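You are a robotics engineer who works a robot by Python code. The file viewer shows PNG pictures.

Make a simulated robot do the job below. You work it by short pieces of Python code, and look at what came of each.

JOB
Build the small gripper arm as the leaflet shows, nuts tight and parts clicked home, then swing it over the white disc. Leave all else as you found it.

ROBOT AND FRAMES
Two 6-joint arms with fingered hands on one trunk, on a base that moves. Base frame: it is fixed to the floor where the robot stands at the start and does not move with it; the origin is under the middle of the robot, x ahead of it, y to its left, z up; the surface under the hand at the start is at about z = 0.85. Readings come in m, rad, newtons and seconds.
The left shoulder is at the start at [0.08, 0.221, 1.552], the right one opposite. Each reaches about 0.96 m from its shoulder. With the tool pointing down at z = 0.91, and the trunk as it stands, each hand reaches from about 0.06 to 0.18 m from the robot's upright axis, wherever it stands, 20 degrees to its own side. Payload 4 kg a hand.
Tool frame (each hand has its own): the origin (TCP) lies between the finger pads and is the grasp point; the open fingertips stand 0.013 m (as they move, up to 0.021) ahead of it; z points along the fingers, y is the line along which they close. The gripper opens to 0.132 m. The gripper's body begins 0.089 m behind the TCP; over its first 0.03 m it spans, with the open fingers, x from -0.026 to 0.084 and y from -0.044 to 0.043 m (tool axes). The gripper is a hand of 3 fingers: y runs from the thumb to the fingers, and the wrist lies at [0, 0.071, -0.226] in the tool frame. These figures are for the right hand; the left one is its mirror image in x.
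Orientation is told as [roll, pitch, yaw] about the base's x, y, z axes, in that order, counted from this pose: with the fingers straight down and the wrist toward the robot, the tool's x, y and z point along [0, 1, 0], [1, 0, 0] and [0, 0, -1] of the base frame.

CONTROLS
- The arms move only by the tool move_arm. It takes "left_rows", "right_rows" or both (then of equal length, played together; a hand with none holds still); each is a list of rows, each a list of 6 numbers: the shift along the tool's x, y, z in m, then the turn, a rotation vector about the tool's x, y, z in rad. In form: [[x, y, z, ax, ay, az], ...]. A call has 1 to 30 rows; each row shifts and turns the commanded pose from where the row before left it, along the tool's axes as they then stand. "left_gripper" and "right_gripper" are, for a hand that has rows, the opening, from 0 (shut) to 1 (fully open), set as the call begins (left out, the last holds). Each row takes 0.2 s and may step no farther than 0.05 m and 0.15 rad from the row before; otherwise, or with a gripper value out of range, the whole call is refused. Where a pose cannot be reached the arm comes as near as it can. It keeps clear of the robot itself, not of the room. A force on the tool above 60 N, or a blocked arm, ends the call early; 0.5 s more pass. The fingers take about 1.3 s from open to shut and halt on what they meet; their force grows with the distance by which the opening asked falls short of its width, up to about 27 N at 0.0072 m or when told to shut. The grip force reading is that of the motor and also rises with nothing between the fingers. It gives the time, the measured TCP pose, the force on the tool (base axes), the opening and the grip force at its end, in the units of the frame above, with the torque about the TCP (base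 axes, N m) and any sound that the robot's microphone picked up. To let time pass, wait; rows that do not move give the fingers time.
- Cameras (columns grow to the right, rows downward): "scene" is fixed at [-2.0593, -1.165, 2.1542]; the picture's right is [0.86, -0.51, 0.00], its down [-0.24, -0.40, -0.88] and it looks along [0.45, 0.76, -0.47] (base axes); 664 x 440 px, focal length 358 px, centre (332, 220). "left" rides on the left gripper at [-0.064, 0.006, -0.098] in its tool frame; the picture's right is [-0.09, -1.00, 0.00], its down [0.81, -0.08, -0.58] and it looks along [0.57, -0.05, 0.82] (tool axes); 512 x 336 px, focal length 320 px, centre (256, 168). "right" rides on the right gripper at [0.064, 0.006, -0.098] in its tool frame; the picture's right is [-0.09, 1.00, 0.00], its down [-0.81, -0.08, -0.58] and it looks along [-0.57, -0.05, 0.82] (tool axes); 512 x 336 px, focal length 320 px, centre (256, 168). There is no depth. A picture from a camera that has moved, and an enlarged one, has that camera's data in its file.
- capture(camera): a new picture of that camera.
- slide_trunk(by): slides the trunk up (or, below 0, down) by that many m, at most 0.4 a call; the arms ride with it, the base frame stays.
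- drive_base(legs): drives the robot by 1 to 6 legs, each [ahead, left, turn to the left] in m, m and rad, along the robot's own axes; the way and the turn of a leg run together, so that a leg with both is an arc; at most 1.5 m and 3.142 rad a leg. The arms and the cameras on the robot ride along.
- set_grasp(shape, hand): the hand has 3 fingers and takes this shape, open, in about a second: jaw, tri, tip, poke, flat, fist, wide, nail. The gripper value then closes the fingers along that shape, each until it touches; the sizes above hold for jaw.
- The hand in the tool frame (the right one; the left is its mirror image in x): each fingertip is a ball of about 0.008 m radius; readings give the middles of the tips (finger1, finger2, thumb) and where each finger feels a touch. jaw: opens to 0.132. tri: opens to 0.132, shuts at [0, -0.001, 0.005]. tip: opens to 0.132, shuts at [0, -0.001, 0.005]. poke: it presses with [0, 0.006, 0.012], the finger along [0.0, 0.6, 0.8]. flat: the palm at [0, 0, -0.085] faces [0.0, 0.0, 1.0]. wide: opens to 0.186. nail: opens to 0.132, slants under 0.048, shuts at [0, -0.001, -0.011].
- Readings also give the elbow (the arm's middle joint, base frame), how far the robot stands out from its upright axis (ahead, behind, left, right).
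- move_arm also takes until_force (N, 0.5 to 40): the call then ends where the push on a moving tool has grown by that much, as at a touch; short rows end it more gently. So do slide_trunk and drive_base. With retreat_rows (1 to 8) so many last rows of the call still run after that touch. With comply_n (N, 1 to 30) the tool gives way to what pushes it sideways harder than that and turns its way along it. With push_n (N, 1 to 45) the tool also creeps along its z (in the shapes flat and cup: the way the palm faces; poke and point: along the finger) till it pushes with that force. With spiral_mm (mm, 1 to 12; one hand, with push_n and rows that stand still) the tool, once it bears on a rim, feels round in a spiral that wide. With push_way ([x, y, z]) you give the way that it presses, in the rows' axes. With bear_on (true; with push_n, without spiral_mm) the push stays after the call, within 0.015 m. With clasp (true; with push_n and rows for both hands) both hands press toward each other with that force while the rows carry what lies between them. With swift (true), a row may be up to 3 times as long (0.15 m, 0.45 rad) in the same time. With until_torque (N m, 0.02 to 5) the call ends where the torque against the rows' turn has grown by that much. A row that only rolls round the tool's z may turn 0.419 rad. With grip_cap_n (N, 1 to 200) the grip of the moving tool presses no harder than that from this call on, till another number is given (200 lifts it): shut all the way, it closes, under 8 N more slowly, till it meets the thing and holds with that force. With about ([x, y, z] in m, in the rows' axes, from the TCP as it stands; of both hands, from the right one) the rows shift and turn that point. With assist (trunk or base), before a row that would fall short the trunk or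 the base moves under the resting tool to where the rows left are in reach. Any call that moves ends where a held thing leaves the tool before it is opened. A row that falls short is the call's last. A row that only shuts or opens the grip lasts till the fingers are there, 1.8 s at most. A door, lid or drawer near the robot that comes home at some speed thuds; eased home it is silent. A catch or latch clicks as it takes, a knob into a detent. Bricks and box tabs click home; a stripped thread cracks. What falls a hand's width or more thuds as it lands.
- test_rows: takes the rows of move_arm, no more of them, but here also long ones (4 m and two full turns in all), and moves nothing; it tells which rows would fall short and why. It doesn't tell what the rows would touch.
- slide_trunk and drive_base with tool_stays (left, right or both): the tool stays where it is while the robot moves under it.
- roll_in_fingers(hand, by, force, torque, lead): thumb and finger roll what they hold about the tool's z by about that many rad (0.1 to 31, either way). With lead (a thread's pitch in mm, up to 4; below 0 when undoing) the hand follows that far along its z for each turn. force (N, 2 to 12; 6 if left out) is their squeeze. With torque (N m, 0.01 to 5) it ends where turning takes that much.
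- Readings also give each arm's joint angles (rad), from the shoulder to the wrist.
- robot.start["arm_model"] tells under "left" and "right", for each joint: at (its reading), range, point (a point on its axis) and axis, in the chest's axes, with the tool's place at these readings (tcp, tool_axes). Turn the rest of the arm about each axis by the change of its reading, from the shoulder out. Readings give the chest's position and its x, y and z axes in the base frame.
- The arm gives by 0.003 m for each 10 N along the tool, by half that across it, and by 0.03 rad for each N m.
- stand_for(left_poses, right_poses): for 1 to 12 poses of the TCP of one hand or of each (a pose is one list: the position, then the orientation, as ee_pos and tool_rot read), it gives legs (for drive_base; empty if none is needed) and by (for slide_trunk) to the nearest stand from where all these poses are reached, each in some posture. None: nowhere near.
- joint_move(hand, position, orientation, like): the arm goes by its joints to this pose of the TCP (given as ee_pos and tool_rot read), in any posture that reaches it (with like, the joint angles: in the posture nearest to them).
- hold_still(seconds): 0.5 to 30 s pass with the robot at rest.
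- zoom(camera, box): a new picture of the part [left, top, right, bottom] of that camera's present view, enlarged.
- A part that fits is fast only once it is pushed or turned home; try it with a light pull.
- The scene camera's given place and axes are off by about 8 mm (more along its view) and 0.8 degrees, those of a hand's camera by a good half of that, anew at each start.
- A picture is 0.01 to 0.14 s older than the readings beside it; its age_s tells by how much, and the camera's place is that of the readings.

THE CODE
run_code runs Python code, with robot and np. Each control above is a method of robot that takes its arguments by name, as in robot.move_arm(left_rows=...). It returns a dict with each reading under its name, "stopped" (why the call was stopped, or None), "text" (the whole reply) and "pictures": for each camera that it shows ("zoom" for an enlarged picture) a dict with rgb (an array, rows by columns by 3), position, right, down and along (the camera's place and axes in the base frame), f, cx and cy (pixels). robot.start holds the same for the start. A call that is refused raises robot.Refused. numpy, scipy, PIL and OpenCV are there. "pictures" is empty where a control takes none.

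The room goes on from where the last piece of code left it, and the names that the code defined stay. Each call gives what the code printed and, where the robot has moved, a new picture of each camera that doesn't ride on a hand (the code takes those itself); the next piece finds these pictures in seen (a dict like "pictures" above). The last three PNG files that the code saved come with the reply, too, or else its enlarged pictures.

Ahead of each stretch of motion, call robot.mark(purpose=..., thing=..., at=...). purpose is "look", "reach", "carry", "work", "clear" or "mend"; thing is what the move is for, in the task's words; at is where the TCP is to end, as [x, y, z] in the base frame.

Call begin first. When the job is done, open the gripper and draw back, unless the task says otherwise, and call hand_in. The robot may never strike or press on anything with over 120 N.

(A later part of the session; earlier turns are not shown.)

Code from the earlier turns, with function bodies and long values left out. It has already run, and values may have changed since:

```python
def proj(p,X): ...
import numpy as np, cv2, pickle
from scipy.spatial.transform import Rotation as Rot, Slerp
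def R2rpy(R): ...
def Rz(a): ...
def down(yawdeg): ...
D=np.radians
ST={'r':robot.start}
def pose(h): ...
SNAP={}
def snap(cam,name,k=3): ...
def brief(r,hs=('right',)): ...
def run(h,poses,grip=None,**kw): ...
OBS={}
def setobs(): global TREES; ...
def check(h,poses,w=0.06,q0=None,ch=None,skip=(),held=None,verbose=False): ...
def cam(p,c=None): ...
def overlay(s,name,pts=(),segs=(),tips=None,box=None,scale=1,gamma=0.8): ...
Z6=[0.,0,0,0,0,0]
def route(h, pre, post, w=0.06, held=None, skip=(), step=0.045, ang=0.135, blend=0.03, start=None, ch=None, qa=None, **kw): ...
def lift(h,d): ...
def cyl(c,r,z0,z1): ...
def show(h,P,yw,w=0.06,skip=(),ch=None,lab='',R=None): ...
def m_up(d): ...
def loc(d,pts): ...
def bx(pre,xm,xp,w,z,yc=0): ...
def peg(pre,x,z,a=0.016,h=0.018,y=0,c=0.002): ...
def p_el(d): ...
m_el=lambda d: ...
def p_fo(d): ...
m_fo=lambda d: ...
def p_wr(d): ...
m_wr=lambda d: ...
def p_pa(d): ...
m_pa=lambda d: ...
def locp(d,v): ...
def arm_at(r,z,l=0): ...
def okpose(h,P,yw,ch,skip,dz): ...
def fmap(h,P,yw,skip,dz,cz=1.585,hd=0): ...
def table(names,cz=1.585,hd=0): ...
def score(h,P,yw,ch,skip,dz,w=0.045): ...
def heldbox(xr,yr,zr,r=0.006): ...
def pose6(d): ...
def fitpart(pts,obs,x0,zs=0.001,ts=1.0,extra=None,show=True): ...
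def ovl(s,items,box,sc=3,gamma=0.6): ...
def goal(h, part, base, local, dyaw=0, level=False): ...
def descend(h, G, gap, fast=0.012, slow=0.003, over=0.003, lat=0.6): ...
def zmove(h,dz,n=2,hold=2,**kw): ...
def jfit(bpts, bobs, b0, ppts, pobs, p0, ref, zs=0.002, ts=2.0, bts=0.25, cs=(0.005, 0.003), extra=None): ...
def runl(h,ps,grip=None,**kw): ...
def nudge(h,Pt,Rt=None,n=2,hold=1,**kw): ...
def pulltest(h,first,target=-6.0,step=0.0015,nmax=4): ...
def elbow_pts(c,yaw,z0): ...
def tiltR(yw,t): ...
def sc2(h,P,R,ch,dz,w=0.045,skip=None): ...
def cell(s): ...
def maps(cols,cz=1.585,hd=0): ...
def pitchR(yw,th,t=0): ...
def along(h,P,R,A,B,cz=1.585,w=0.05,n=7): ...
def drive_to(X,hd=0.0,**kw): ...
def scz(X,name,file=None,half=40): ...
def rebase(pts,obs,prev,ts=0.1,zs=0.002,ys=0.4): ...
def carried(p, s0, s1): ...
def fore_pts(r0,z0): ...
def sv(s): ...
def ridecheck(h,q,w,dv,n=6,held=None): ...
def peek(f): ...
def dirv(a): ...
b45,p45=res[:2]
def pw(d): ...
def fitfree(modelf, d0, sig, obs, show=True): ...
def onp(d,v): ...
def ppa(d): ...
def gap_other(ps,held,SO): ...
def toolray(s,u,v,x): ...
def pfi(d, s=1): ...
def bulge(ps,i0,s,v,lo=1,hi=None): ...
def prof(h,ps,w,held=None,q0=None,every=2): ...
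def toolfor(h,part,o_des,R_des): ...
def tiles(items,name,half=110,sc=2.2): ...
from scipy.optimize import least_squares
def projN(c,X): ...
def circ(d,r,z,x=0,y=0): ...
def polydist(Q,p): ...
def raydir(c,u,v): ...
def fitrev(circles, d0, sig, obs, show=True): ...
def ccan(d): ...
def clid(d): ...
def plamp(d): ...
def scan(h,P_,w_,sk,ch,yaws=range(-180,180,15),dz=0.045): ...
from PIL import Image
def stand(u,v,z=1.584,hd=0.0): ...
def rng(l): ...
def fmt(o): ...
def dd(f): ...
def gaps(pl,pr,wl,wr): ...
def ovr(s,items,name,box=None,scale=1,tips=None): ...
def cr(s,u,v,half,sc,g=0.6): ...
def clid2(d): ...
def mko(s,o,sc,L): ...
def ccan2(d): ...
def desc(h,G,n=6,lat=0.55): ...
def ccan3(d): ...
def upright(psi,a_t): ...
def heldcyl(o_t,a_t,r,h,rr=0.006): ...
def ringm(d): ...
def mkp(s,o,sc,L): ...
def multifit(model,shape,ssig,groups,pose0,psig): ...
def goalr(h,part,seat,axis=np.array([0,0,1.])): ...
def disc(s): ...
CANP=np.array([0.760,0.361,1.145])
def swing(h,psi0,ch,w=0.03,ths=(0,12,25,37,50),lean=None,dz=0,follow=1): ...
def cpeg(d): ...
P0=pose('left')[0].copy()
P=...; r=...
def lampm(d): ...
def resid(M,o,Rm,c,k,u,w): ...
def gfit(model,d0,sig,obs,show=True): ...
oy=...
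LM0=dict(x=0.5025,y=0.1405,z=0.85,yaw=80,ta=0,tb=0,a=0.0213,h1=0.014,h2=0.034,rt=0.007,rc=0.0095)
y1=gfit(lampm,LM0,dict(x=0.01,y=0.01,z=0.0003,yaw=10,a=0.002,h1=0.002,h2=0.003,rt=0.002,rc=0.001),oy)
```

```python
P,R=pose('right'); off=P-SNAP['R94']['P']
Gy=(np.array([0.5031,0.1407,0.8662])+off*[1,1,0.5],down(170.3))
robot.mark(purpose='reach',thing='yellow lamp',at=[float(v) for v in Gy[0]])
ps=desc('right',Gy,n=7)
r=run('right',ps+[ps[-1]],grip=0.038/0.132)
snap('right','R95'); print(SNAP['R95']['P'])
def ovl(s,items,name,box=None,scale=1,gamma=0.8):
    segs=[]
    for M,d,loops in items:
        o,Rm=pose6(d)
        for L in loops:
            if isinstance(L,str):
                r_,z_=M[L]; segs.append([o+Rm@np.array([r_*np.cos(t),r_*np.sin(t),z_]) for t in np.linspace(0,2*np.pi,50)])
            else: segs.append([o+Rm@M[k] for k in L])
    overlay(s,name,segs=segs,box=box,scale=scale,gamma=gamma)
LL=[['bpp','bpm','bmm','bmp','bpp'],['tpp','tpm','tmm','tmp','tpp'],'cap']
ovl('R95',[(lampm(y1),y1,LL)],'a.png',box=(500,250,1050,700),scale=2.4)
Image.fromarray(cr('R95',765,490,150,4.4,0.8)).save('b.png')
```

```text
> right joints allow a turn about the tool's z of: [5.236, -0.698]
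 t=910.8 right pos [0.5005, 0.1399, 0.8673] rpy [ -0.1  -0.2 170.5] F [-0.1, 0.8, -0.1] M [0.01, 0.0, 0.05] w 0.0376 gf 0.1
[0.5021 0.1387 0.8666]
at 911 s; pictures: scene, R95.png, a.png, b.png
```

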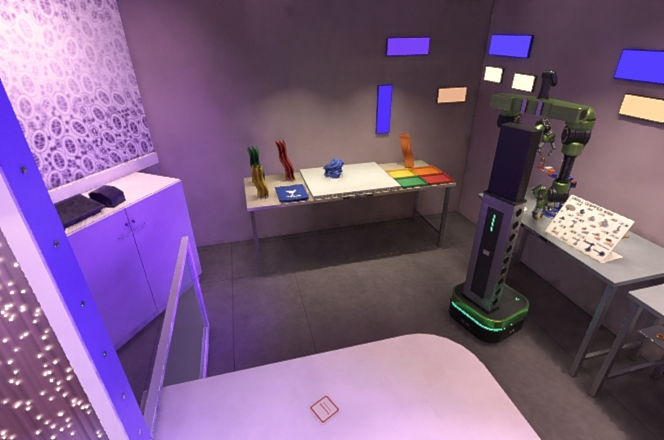

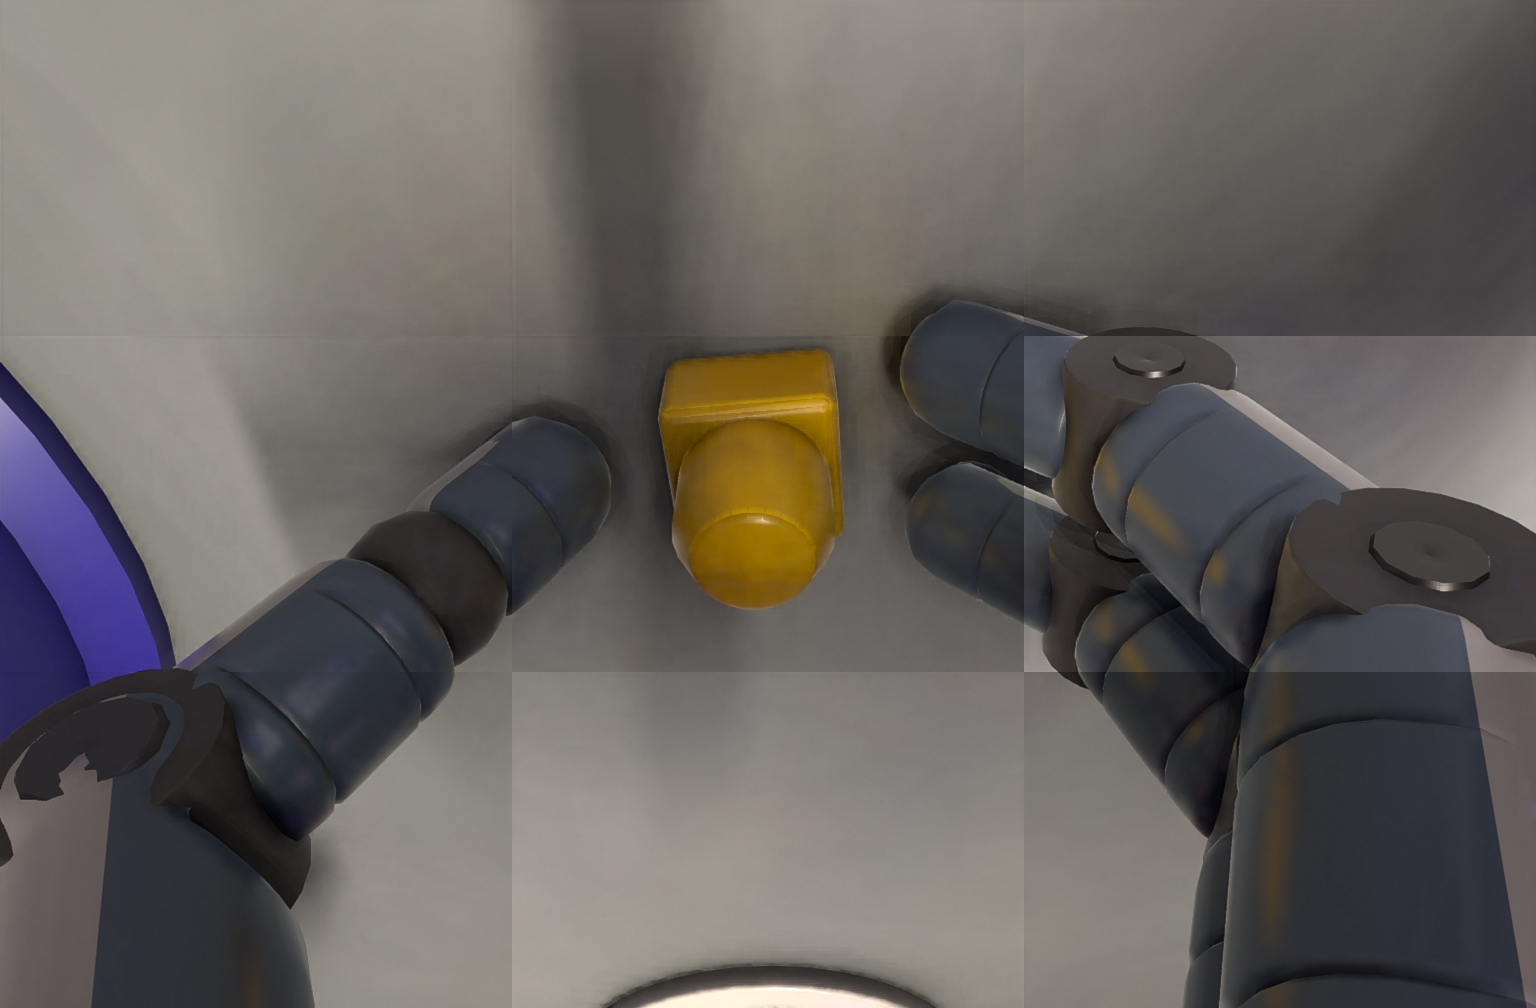

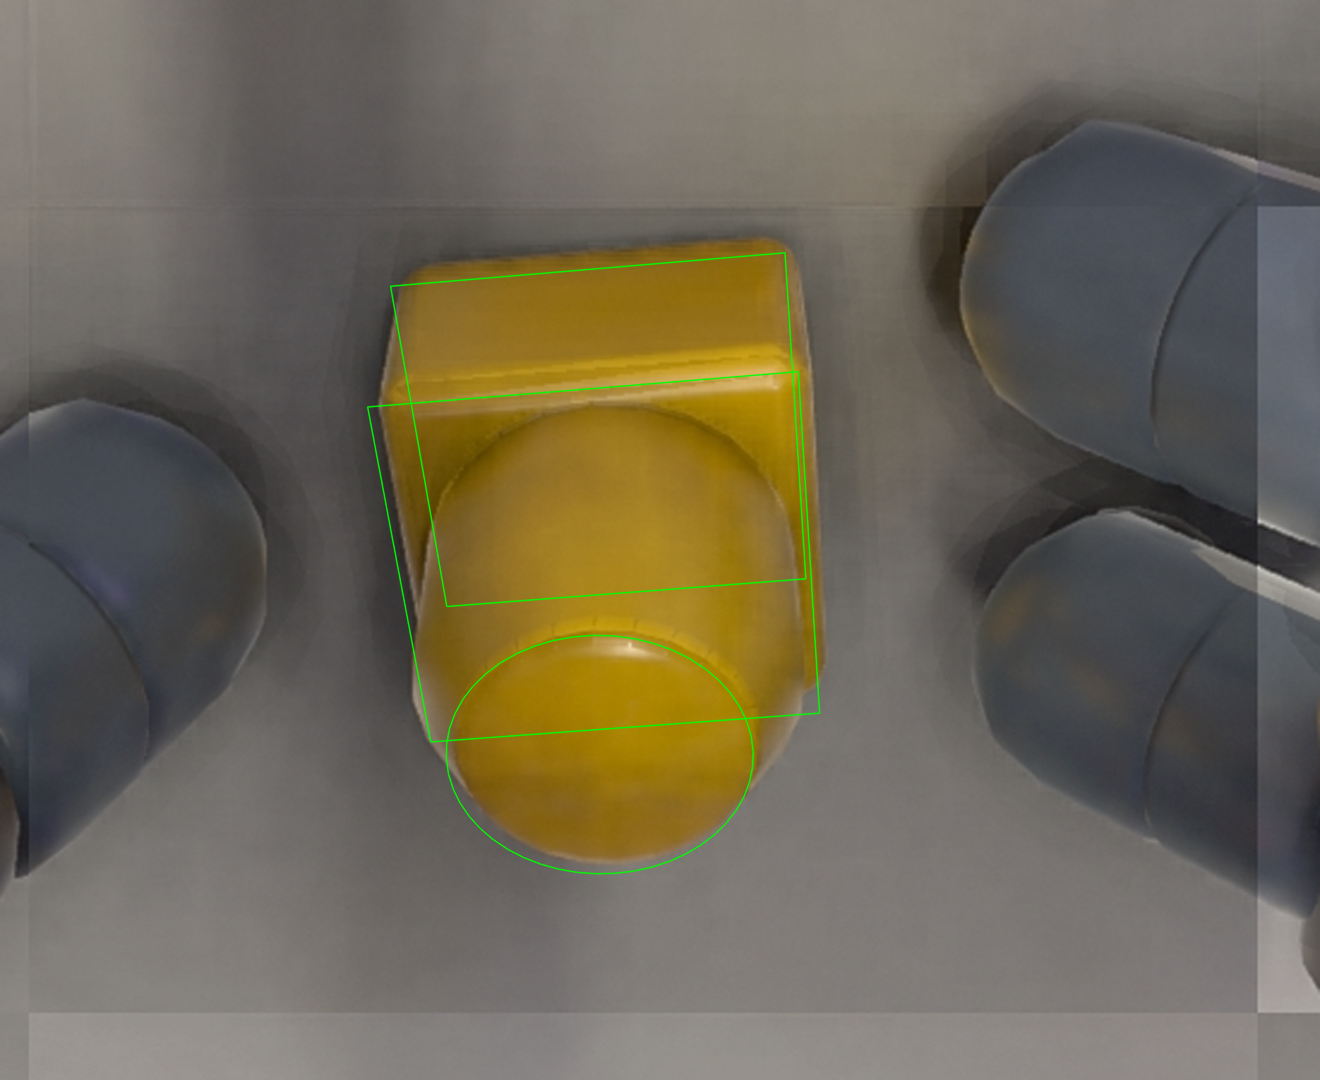

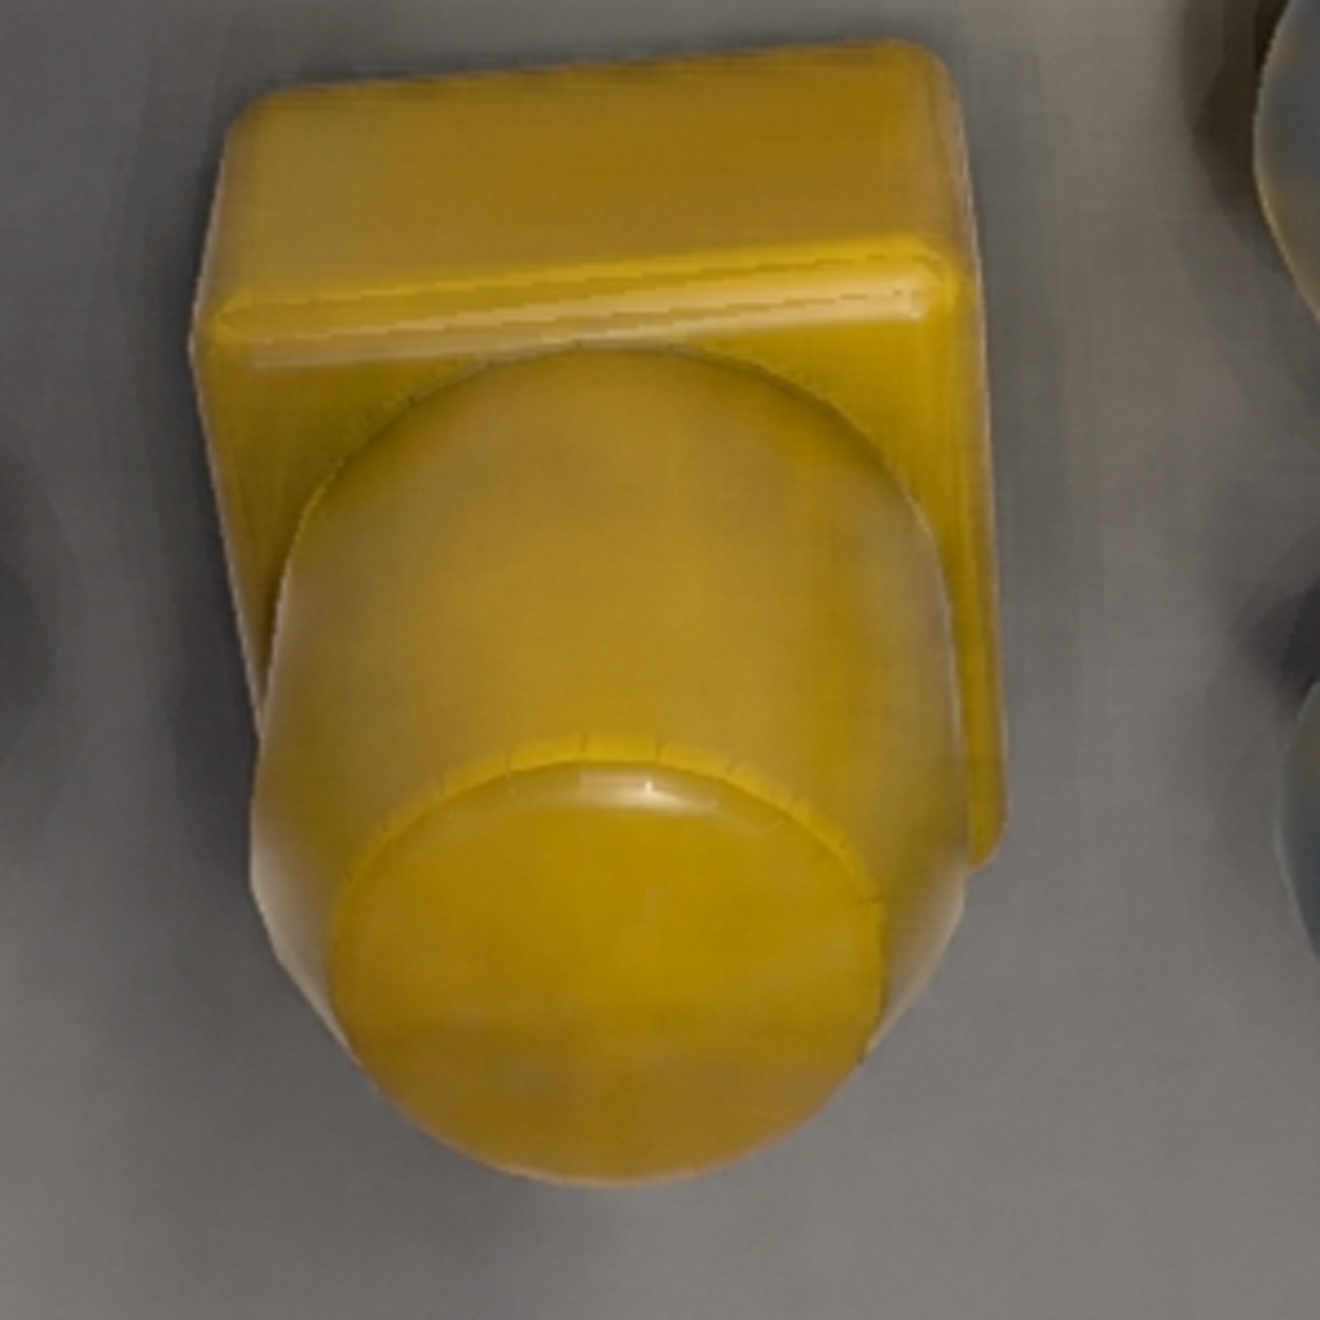

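```python
oy2=mko('R95',(615,340),4.4,{'bmm-bmp':[(270,92),(880,40)],'tmm-tmp':[(260,308),(890,250)],'smm-spm':[(192,370),(256,715)],'smp-spp':[(982,330),(1007,800)],'spm-spp':[(975,870)],'cap':[(620,735),(330,970),(886,960),(615,1188)],'neck':[(610,345)]})
y2=gfit(lampm,y1,dict(x=0.01,y=0.01,z=0.003,yaw=10,h1=0.001,h2=0.001,rt=0.0003,rc=0.0003),oy2)
y3=gfit(lampm,y1,dict(x=0.01,y=0.01,z=0.0005,yaw=10,a=0.001,h1=0.001,h2=0.001,rt=0.0003,rc=0.0003),oy2)
for d in (y2,y3):
    P,R=SNAP['R95']['P'],SNAP['R95']['R']; print(R.T@(pose6(d)[0]-P))
print(ST['r']['right_fingertips'])
```

```text
{'x': '0.5023(0.0001)', 'y': '0.1391(0.0003)', 'z': '0.8512(0.0006)', 'yaw': '80.3898(0.3291)', 'h1': '0.0129(0.0003)', 'h2': '0.0290(0.0003)', 'rt': '0.0072(0.0001)', 'rc': '0.0089(0.0002)'}
  res [ 0.   0.1  0.2 -1.1 -0.1  0.  -0.3  0.4  0.3  1.3 -1.  -1.1  1.5 -0.5]
{'x': '0.5025(0.0001)', 'y': '0.1399(0.0003)', 'z': '0.8499(0.0005)', 'yaw': '80.3949(0.3297)', 'a': '0.0221(0.0002)', 'h1': '0.0129(0.0002)', 'h2': '0.0293(0.0003)', 'rt': '0.0073(0.0001)', 'rc': '0.0090(0.0002)'}
  res [-0.1  0.   0.3 -0.9 -0.2 -0.1 -0.2  0.5  0.2  1.3 -1.  -1.   1.5 -0.4]
[-0.0004 -0.0002  0.0153]
[-0.0012 -0.0003  0.0166]
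[[0.0115, 0.0262, 0.0042], [-0.0123, 0.0276, 0.0052], [0.0004, -0.0288, 0.0036]]
at 911 s; pictures: none, as the robot has not moved
```

```python
r=brief(robot.move_arm(right_rows=[[-0.0007,0,0.0009,0,0,0],Z6],right_gripper=0.030/0.132))
r=brief(robot.move_arm(right_rows=[Z6],right_gripper=0,grip_cap_n=16))
print(r['right_fingertips'])
snap('right','R96')
Image.fromarray(cr('R96',765,490,200,3.3,0.8)).save('b.png')
```

```text
> right joints allow a turn about the tool's z of: [5.236, -0.698]
 t=911.8 right pos [0.5011, 0.1408, 0.8658] rpy [ -0.1  -0.2 170.4] F [0.4, 0.4, 0.2] M [-0.04, 0.03, 0.03] w 0.0308 gf 0.0
  > right joints allow a turn about the tool's z of: [5.236, -0.698]
 t=913.1 right pos [0.5012, 0.1407, 0.8658] rpy [ -0.1  -0.2 170.4] F [-0.1, -0.3, 0.1] M [0.03, 0.02, 0.01] w 0.0203 gf 15.6
    {'right_mean force': [-0.1, -0.09, 0.19], 'right_touch': [[0.0114, 0.0115, 0.0046], [-0.0102, 0.0111, 0.0045], [-0.0007, -0.0113, 0.0032]]}
[[0.0119, 0.0167, 0.0048], [-0.0127, 0.0159, 0.0047], [-0.0005, -0.0165, 0.0024]]
at 913 s; pictures: scene, R96.png, b.png
```

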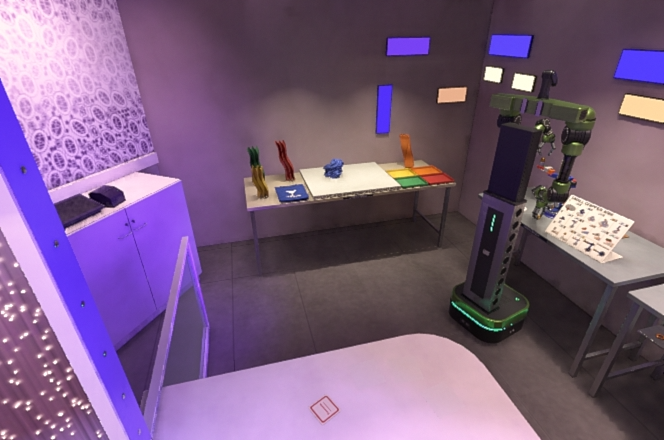

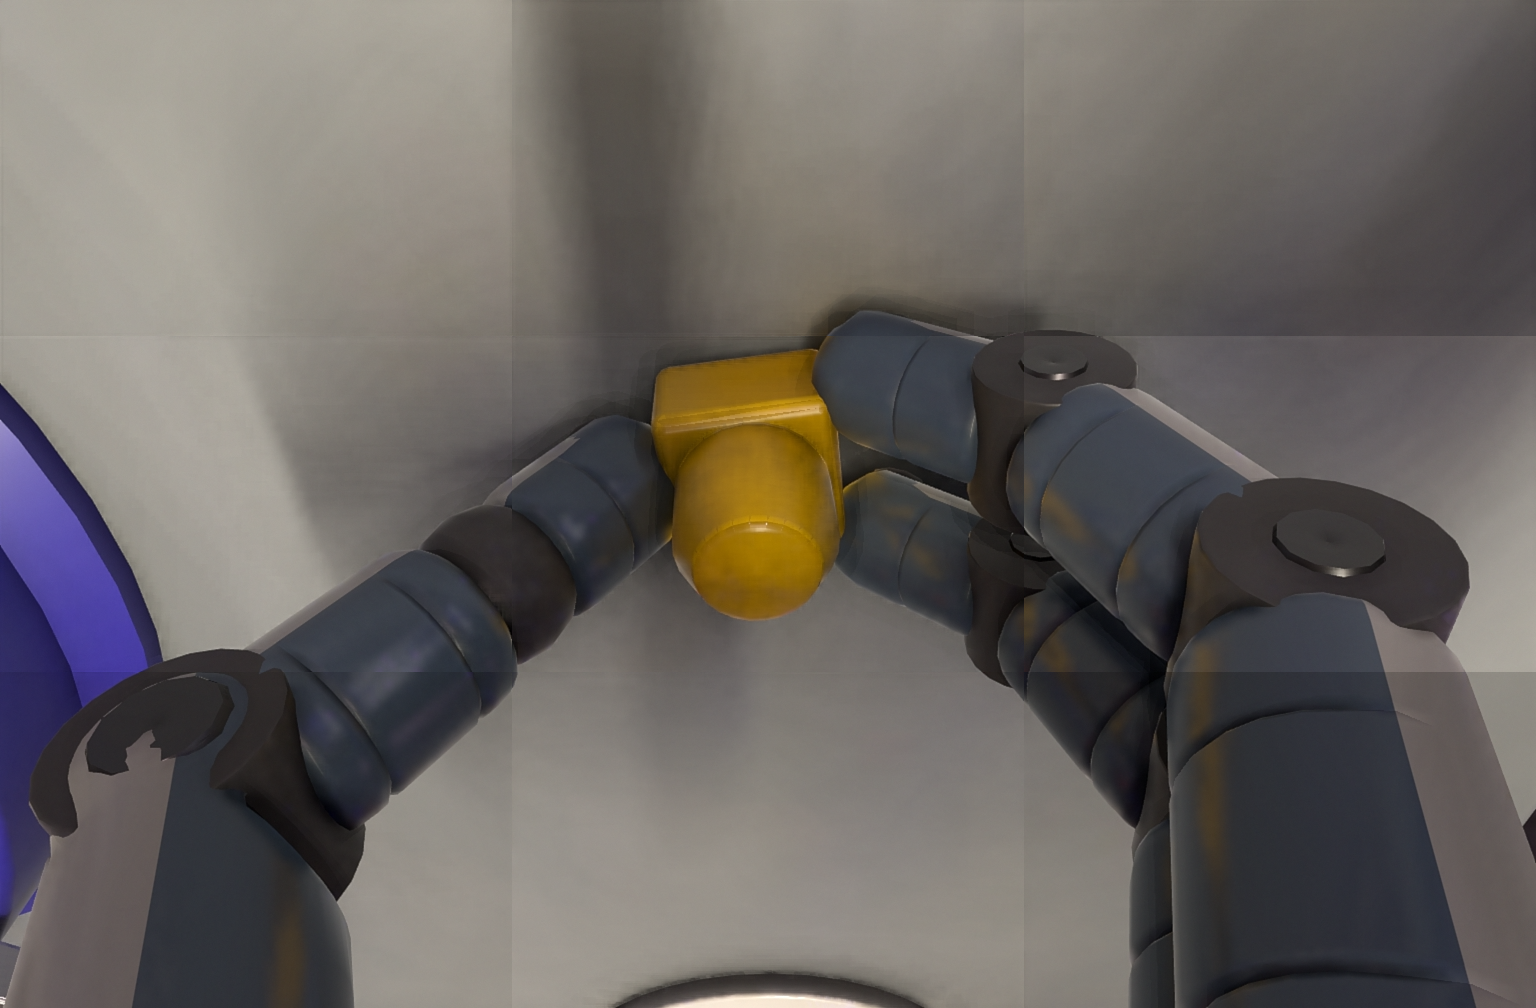

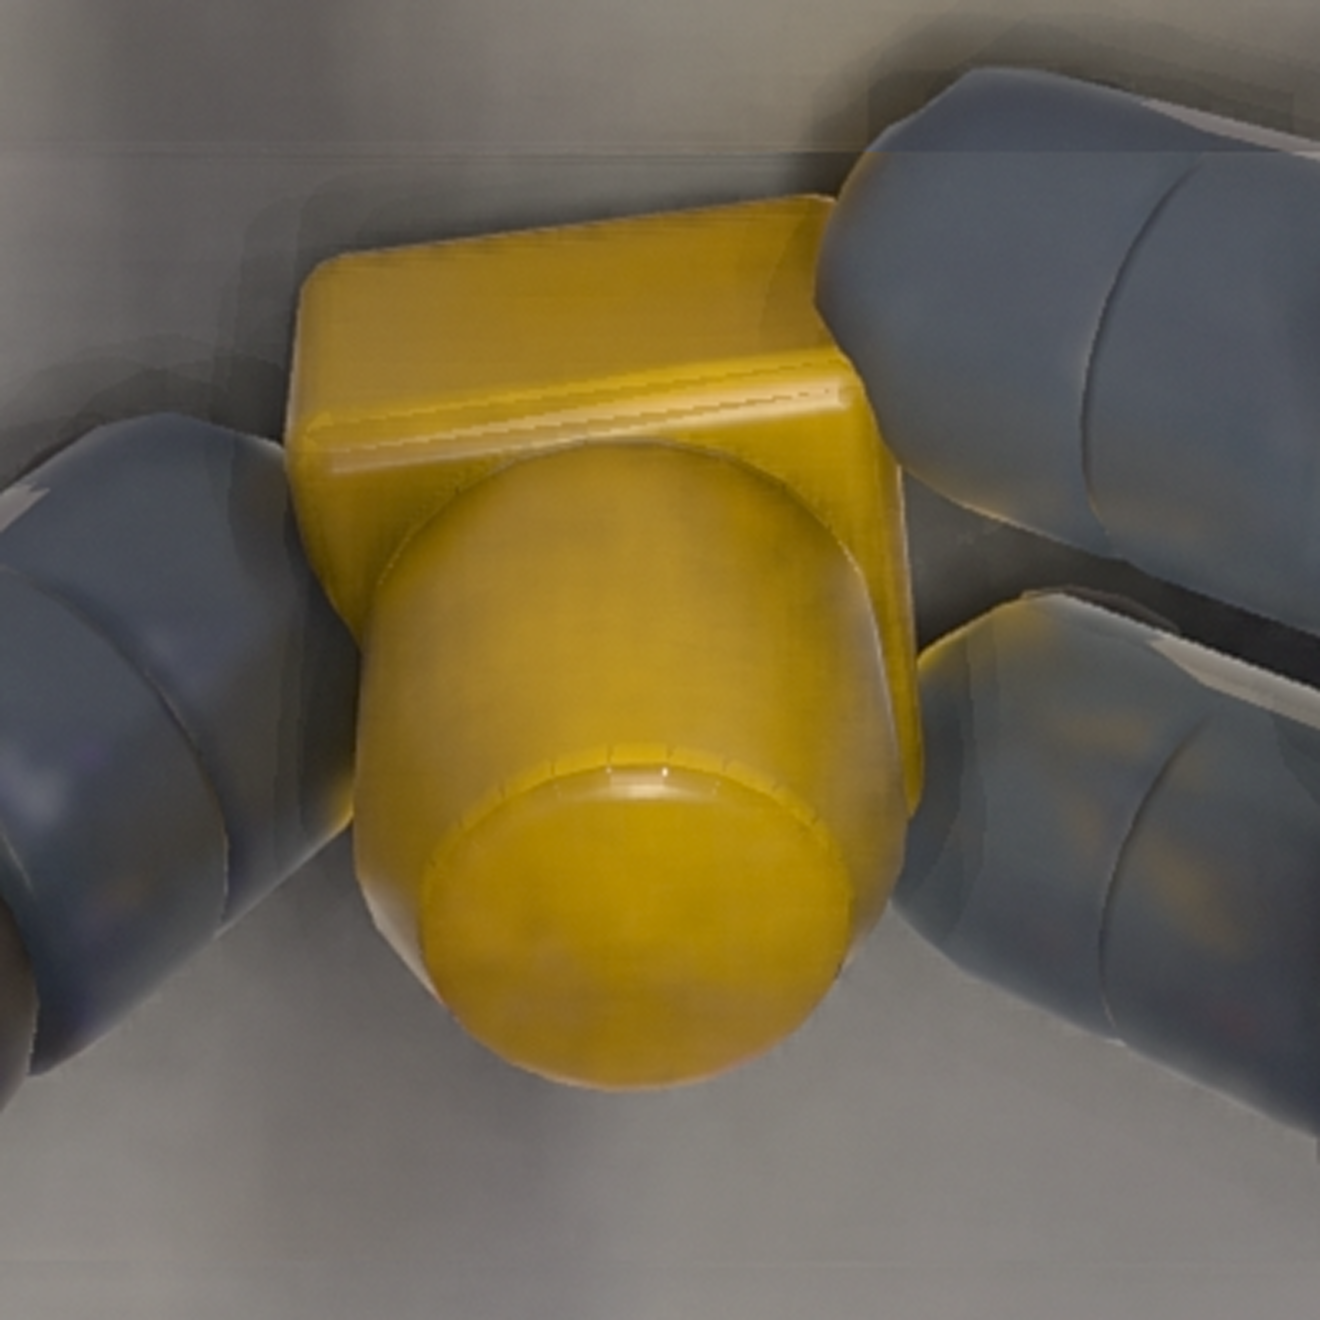

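```python
LMS=dict(y3,a=0.022)
oy3=mko('R96',(565,290),3.3,{'bmm-bmp':[(350,253),(800,194)],'tmm-tmp':[(340,424),(820,358)],'smm-spm':[(287,470)],'smp-spp':[(903,480),(923,770)],'cap':[(640,744),(420,925),(851,910),(635,1091)],'neck':[(620,440)]})
y4=gfit(lampm,LMS,dict(x=0.01,y=0.01,z=0.003,yaw=10,ta=6,tb=6),oy3)
P,R=SNAP['R96']['P'],SNAP['R96']['R']; o,Rm=pose6(y4); oy_t,Ry_t=R.T@(o-P),R.T@Rm; print(oy_t,Ry_t)
OBS.pop('yl',None); OBS['lid2']=cyl(CANP,0.021,1.195,1.224); setobs()
ESEAT=onp(b45,[0,0,0.0603]); Rd=Rz(D(75.3)); Rt=Rd@Ry_t.T; print(np.degrees(R2rpy(Rt)))
HYQ=(ESEAT+[0,0,0.03]-Rt@oy_t,Rt)
show('right',HYQ[0],165,w=0.025,R=Rt); show('right',HYQ[0]-[0,0,0.03],165,w=0.025,R=Rt,skip=('elbow',))
hy=heldbox((-0.012,0.012),(-0.012,0.012),(-0.016,0.016))
pr=route('right',[lift('right',0.035)],[(HYQ[0]+[-0.02,0.003,0.012],Rt),HYQ],w=0.022,held=hy,cl=0.05,cp=0.035)
qr=check('right',pr,w=0.022,held=hy); prof('right',pr,0.022,held=hy); print(gaps([pose('left')],pr,0.044,0.022)); print(np.array([p[0] for p in pr]))
```

```text
{'x': '0.5024(0.0001)', 'y': '0.1392(0.0002)', 'z': '0.8518(0.0005)', 'yaw': '81.7421(0.4427)', 'ta': '-0.6248(0.4075)', 'tb': '-2.6516(0.4248)'}
  res [-0.2 -0.5  0.5 -0.9 -0.3 -1.   0.8  0.8 -0.9 -1.4  1.1 -0.9]
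[ 0.0003 -0.0009  0.0131] [[-0.9997  0.0231 -0.0021]
 [ 0.023   0.9984  0.051 ]
 [ 0.0033  0.0509 -0.9987]]
[ -0.1228  -2.9212 163.9827]
 right 165 [0.691 0.099 1.208] m0.27 c0.022 elbow [-0.44  0.38  0.    1.88 -0.41 -1.73 -2.6 ]
 right 165 [0.691 0.099 1.178] m0.35 c0.017 smotor2 [-0.44  0.34  0.    1.84 -0.41 -1.66 -2.57]
right: 11 rows, ikerr 0.0000, margin 0.21 @8, clear 0.014 elbow @10, dq 0.13
0:0.073nutB 2:0.076leaf 4:0.052elbo 6:0.043elbo 8:0.023elbo 10:0.014elbo
[0.156 0.134 0.114 0.096 0.087 0.091 0.107 0.135 0.168 0.179 0.176]
[[0.5027 0.1399 0.8921]
 [0.5153 0.1354 0.934 ]
 [0.5319 0.1326 0.9748]
 [0.5469 0.1312 1.0162]
 [0.5603 0.1298 1.0582]
 [0.5727 0.1278 1.1005]
 [0.5861 0.1249 1.1424]
 [0.6054 0.1203 1.1816]
 [0.6375 0.1117 1.2099]
 [0.6729 0.102  1.2154]
 [0.6905 0.0987 1.2075]]
at 913 s; pictures: none, as the robot has not moved
```

```python
HYQ=(ESEAT+[0,0,0.032]-Rt@oy_t,Rt)
pr=route('right',[lift('right',0.035)],[(HYQ[0]+[-0.035,0.008,0.012],Rt),HYQ],w=0.022,held=hy,cl=0.05,cp=0.045)
qr=check('right',pr,w=0.022,held=hy); prof('right',pr,0.022,held=hy,every=1)
robot.mark(purpose='carry',thing='yellow lamp',at=[float(v) for v in ESEAT-Rt@oy_t])
r=run('right',pr+[pr[-1]])
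snap('right','R97'); print(SNAP['R97']['P'])
Image.fromarray(cr('R97',765,400,260,2.5,0.7)).save('b.png')
```

```text
right: 11 rows, ikerr 0.0000, margin 0.19 @8, clear 0.016 elbow @10, dq 0.13
0:0.073nutB 1:0.073nutB 2:0.078leaf 3:0.082leaf 4:0.074elbo 5:0.064elbo 6:0.059elbo 7:0.051elbo 8:0.036elbo 9:0.024elbo 10:0.016elbo
  > right joints allow a turn about the tool's z of: [0.698, -0.349]
 t=915.9 right pos [0.6907, 0.1, 1.2111] rpy [  0.3  -2.9 164. ] F [-0.2, 0.0, -0.1] M [-0.01, 0.01, 0.02] w 0.0197 gf 15.9
    {'right_touch': [[0.0108, 0.0097, 0.0049], [-0.0103, 0.0109, 0.005], [0.0003, -0.0104, 0.0026]]}
[0.6924 0.0993 1.2102]
at 916 s; pictures: scene, R97.png, b.png
```

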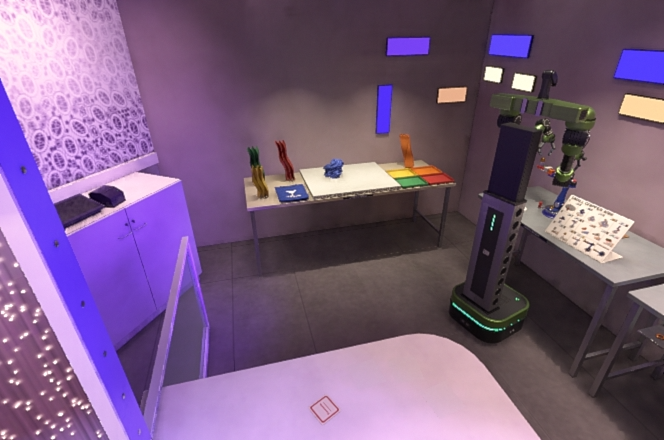

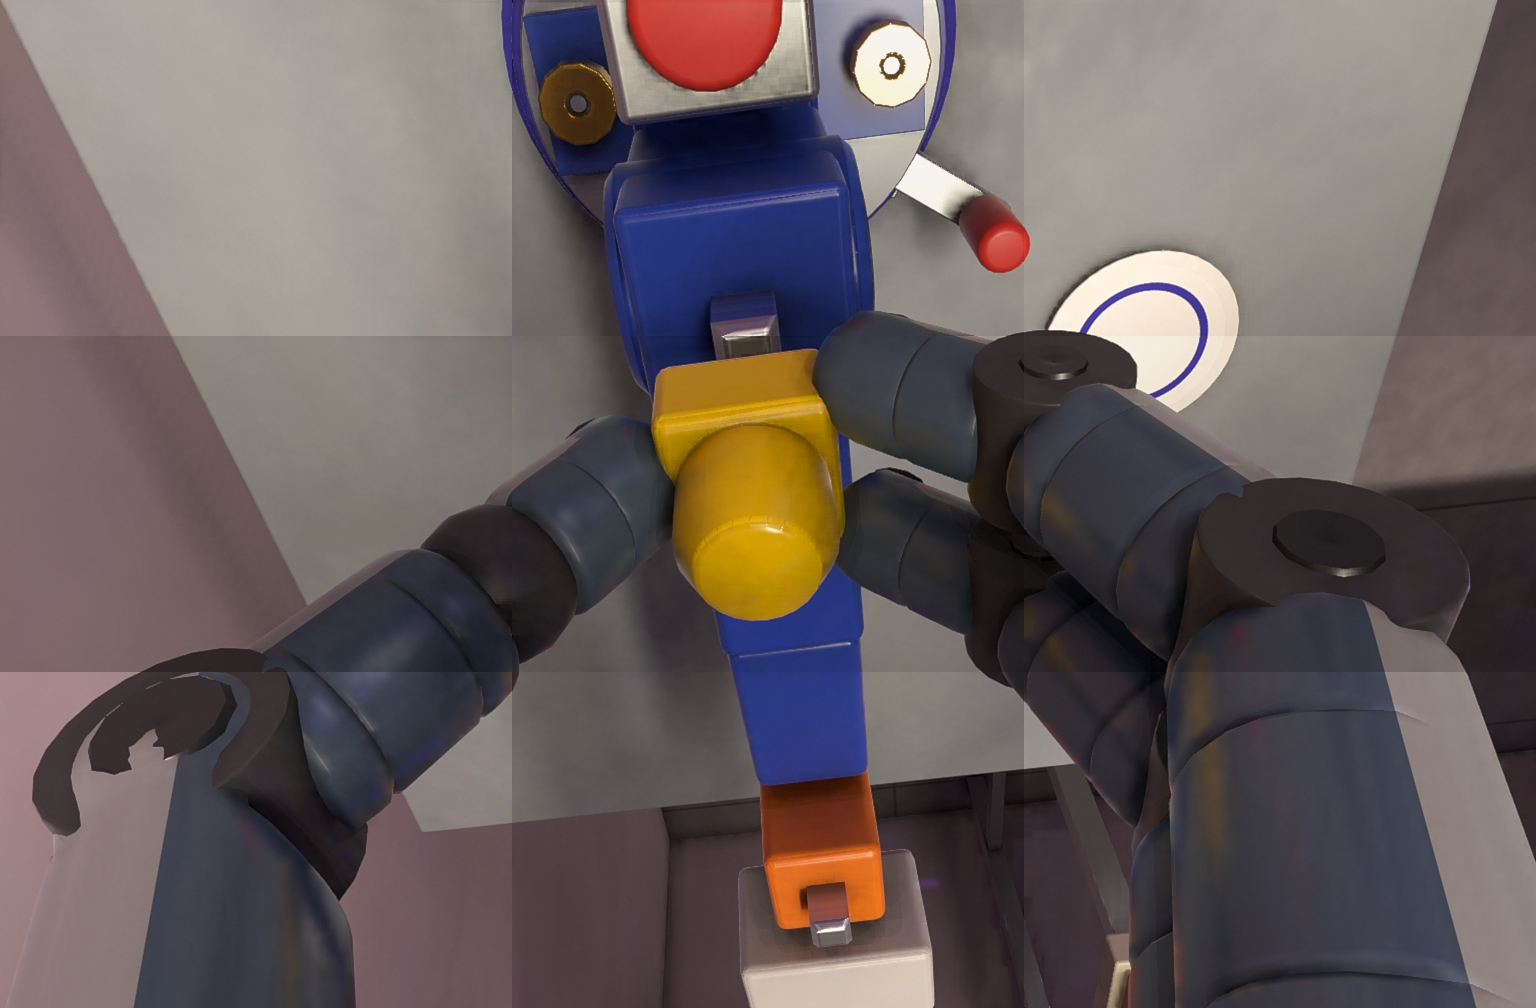

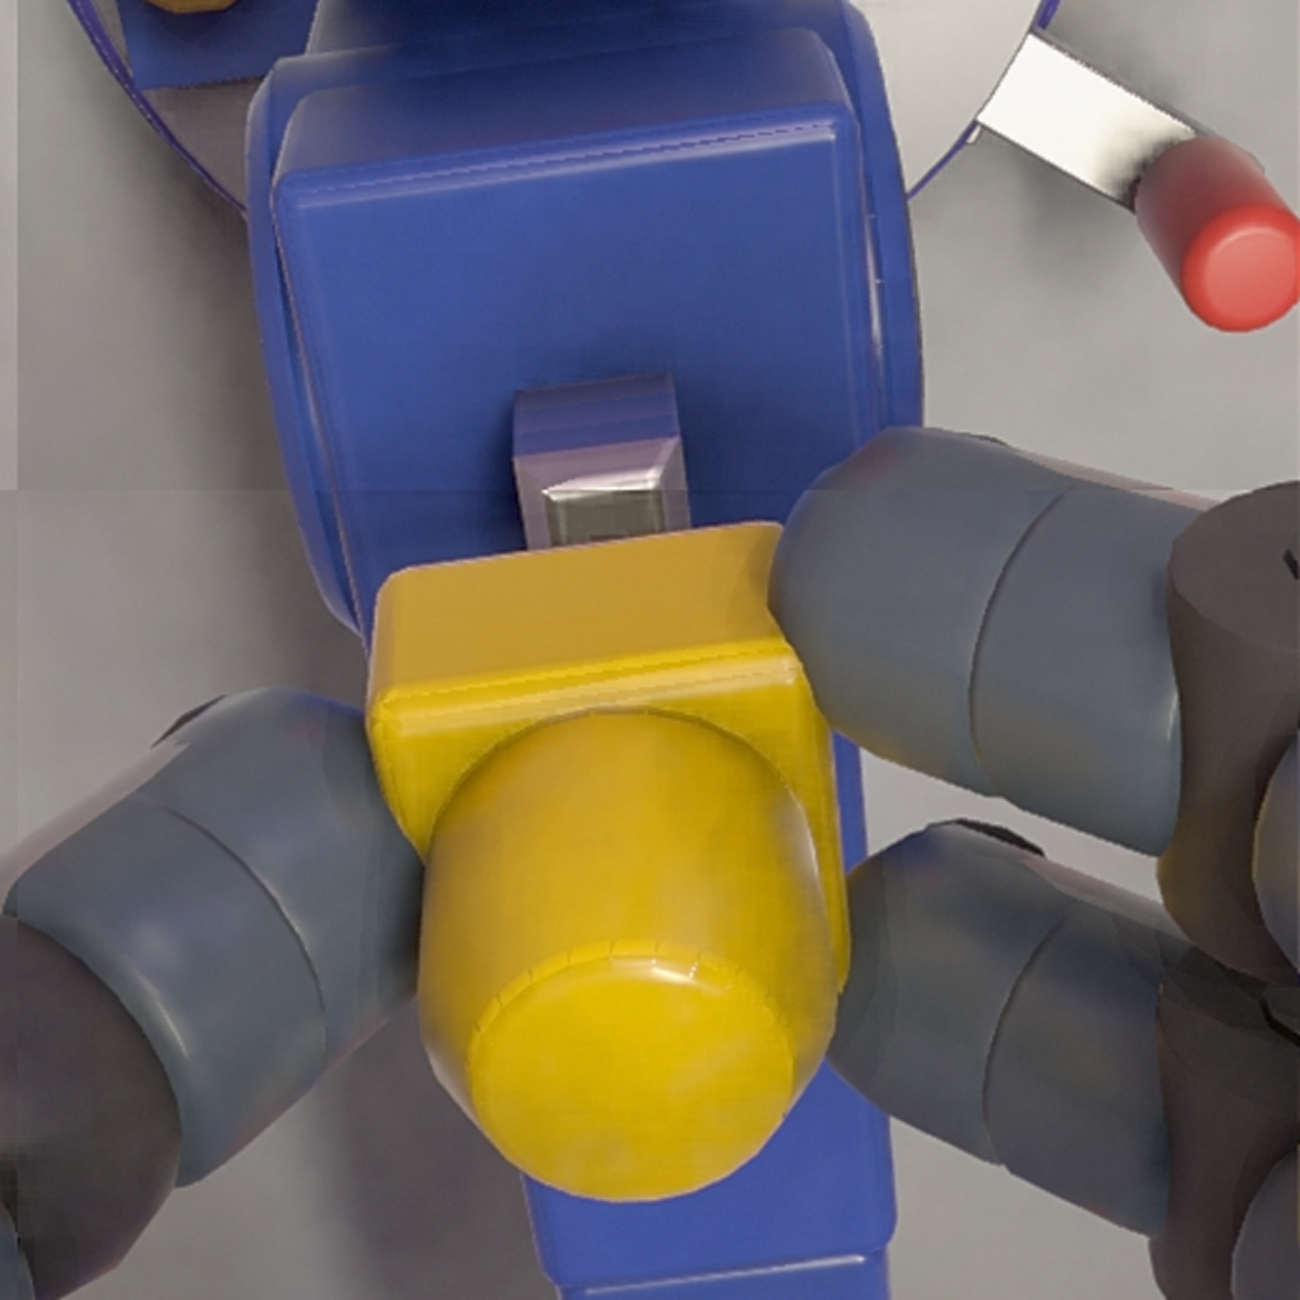

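```python
def topm(d):
    P={}
    for nx,sx in (('p',1),('m',-1)):
        for ny,sy in (('p',1),('m',-1)):
            P['t'+nx+ny]=np.array([sx*d['l'],sy*d['w'],0]); P['s'+nx+ny]=np.array([sx*d['l'],sy*d['w'],-0.001])
            a=d['pa']/2; P['pb'+nx+ny]=np.array([sx*a,sy*a,0]); P['ps'+nx+ny]=np.array([sx*a,sy*a,d['ph']-d['ch']]); P['pt'+nx+ny]=np.array([sx*(a-d['cw']),sy*(a-d['cw']),d['ph']])
    P['far']=np.array([d['fx'],0,d['fz']]); P['ptc']=np.array([0,0,d['ph']])
    return P
oe=mko('R97',(505,140),2.5,{'tmm-tmp':[(310,178),(820,114)],'smm-spm':[(274,220),(345,560)],'smp-spp':[(858,150),(874,400)],'pbmm':[(517,391)],'pbmp':[(674,373)],'psmm':[(513,458)],'psmp':[(680,437)],'ptmm':[(545,489)],'ptmp':[(660,475)],'psmm-pspm':[(525,548)],'psmp-pspp':[(690,525)]})+[('R97','far',831,937)]
E0=dict(x=0.6907,y=0.0983,z=1.1644,yaw=75.3,ta=0,tb=0,l=0.0195,w=0.0175,pa=0.01,ph=0.012,ch=0.003,cw=0.0015,fx=0.1637,fz=0.0108)
e1=gfit(topm,E0,dict(x=0.005,y=0.005,z=0.001,yaw=2,ta=0.3,tb=0.3,l=0.001,w=0.0005,pa=0.0005,ph=0.001,ch=0.001,cw=0.0005,fx=0.002),oe)
oy4=mko('R97',(505,140),2.5,{'bmm-bmp':[(410,569),(760,521)],'tmm-tmp':[(410,694),(770,645)],'smm-spm':[(368,730)],'smp-spp':[(833,740),(849,950)],'cap':[(635,939),(468,1075),(794,1062),(632,1201)],'neck':[(620,708)]})
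y5=gfit(lampm,dict(LMS,x=0.692,y=0.099,z=1.197,yaw=75),dict(x=0.01,y=0.01,z=0.005,yaw=10,ta=6,tb=6),oy4)
def rel(p,b):
    o,Rm=pose6(p); ob,Rb=pose6(b); print('part in base',Rb.T@(o-ob),'rot deg',np.degrees(Rot.from_matrix(Rb.T@Rm).as_rotvec()))
rel(y5,e1); print(SNAP['R97']['R'].T@(pose6(y5)[0]-SNAP['R97']['P']))
```

```text
{'x': '0.6918(0.0001)', 'y': '0.0981(0.0004)', 'z': '1.1643(0.0009)', 'yaw': '75.1038(0.0859)', 'ta': '-0.1004(0.2608)', 'tb': '0.0094(0.2454)', 'l': '0.0201(0.0002)', 'w': '0.0179(0.0001)', 'pa': '0.0101(0.0001)', 'ph': '0.0116(0.0004)', 'ch': '0.0017(0.0004)', 'cw': '0.0015(0.0001)', 'fx': '0.1625(0.0014)'}
  res [-0.6  0.5  0.3  0.8  0.2  0.6 -1.2  0.4 -0.9 -0.5  0.2 -0.1  0.  -0.1 -0.9  0.4 -0.5  0.2  1.2  0.2 -0.3  0.2]
{'x': '0.6925(0.0001)', 'y': '0.0990(0.0002)', 'z': '1.1970(0.0005)', 'yaw': '75.4189(0.4511)', 'ta': '-0.3066(0.3914)', 'tb': '0.0649(0.4363)'}
  res [ 0.3 -0.5 -0.2 -1.2 -0.6 -0.6  0.8  0.3 -1.  -1.5  1.2 -0.9]
part in base [ 0.001  -0.0005  0.0327] rot deg [0.0012 0.2135 0.3151]
[ 0.0002 -0.0009  0.0131]
at 916 s; pictures: none, as the robot has not moved
```

```python
P,R=pose('right'); d=pose6(e1)[0]-pose6(y5)[0]
ps=desc('right',(P+d+[0,0,0.0165],R),n=3)
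r=run('right',ps+[ps[-1]])
snap('right','R98'); print(SNAP['R98']['P']-SNAP['R97']['P'],d)
Image.fromarray(cr('R98',765,400,260,2.5,0.7)).save('b.png')
```

```text
> right joints allow a turn about the tool's z of: [0.698, -0.349]
 t=917.2 right pos [0.6896, 0.098, 1.1942] rpy [  0.2  -2.8 163.9] F [0.8, -0.2, -0.5] M [-0.01, 0.02, -0.03] w 0.0198 gf 15.4
    {'right_touch': [[0.0103, 0.0101, 0.005], [-0.0097, 0.0109, 0.0055], [-0.0003, -0.0111, 0.0032]]}
[-0.0008 -0.0006 -0.0164] [-0.0008 -0.0008 -0.0327]
at 917 s; pictures: scene, R98.png, b.png
```

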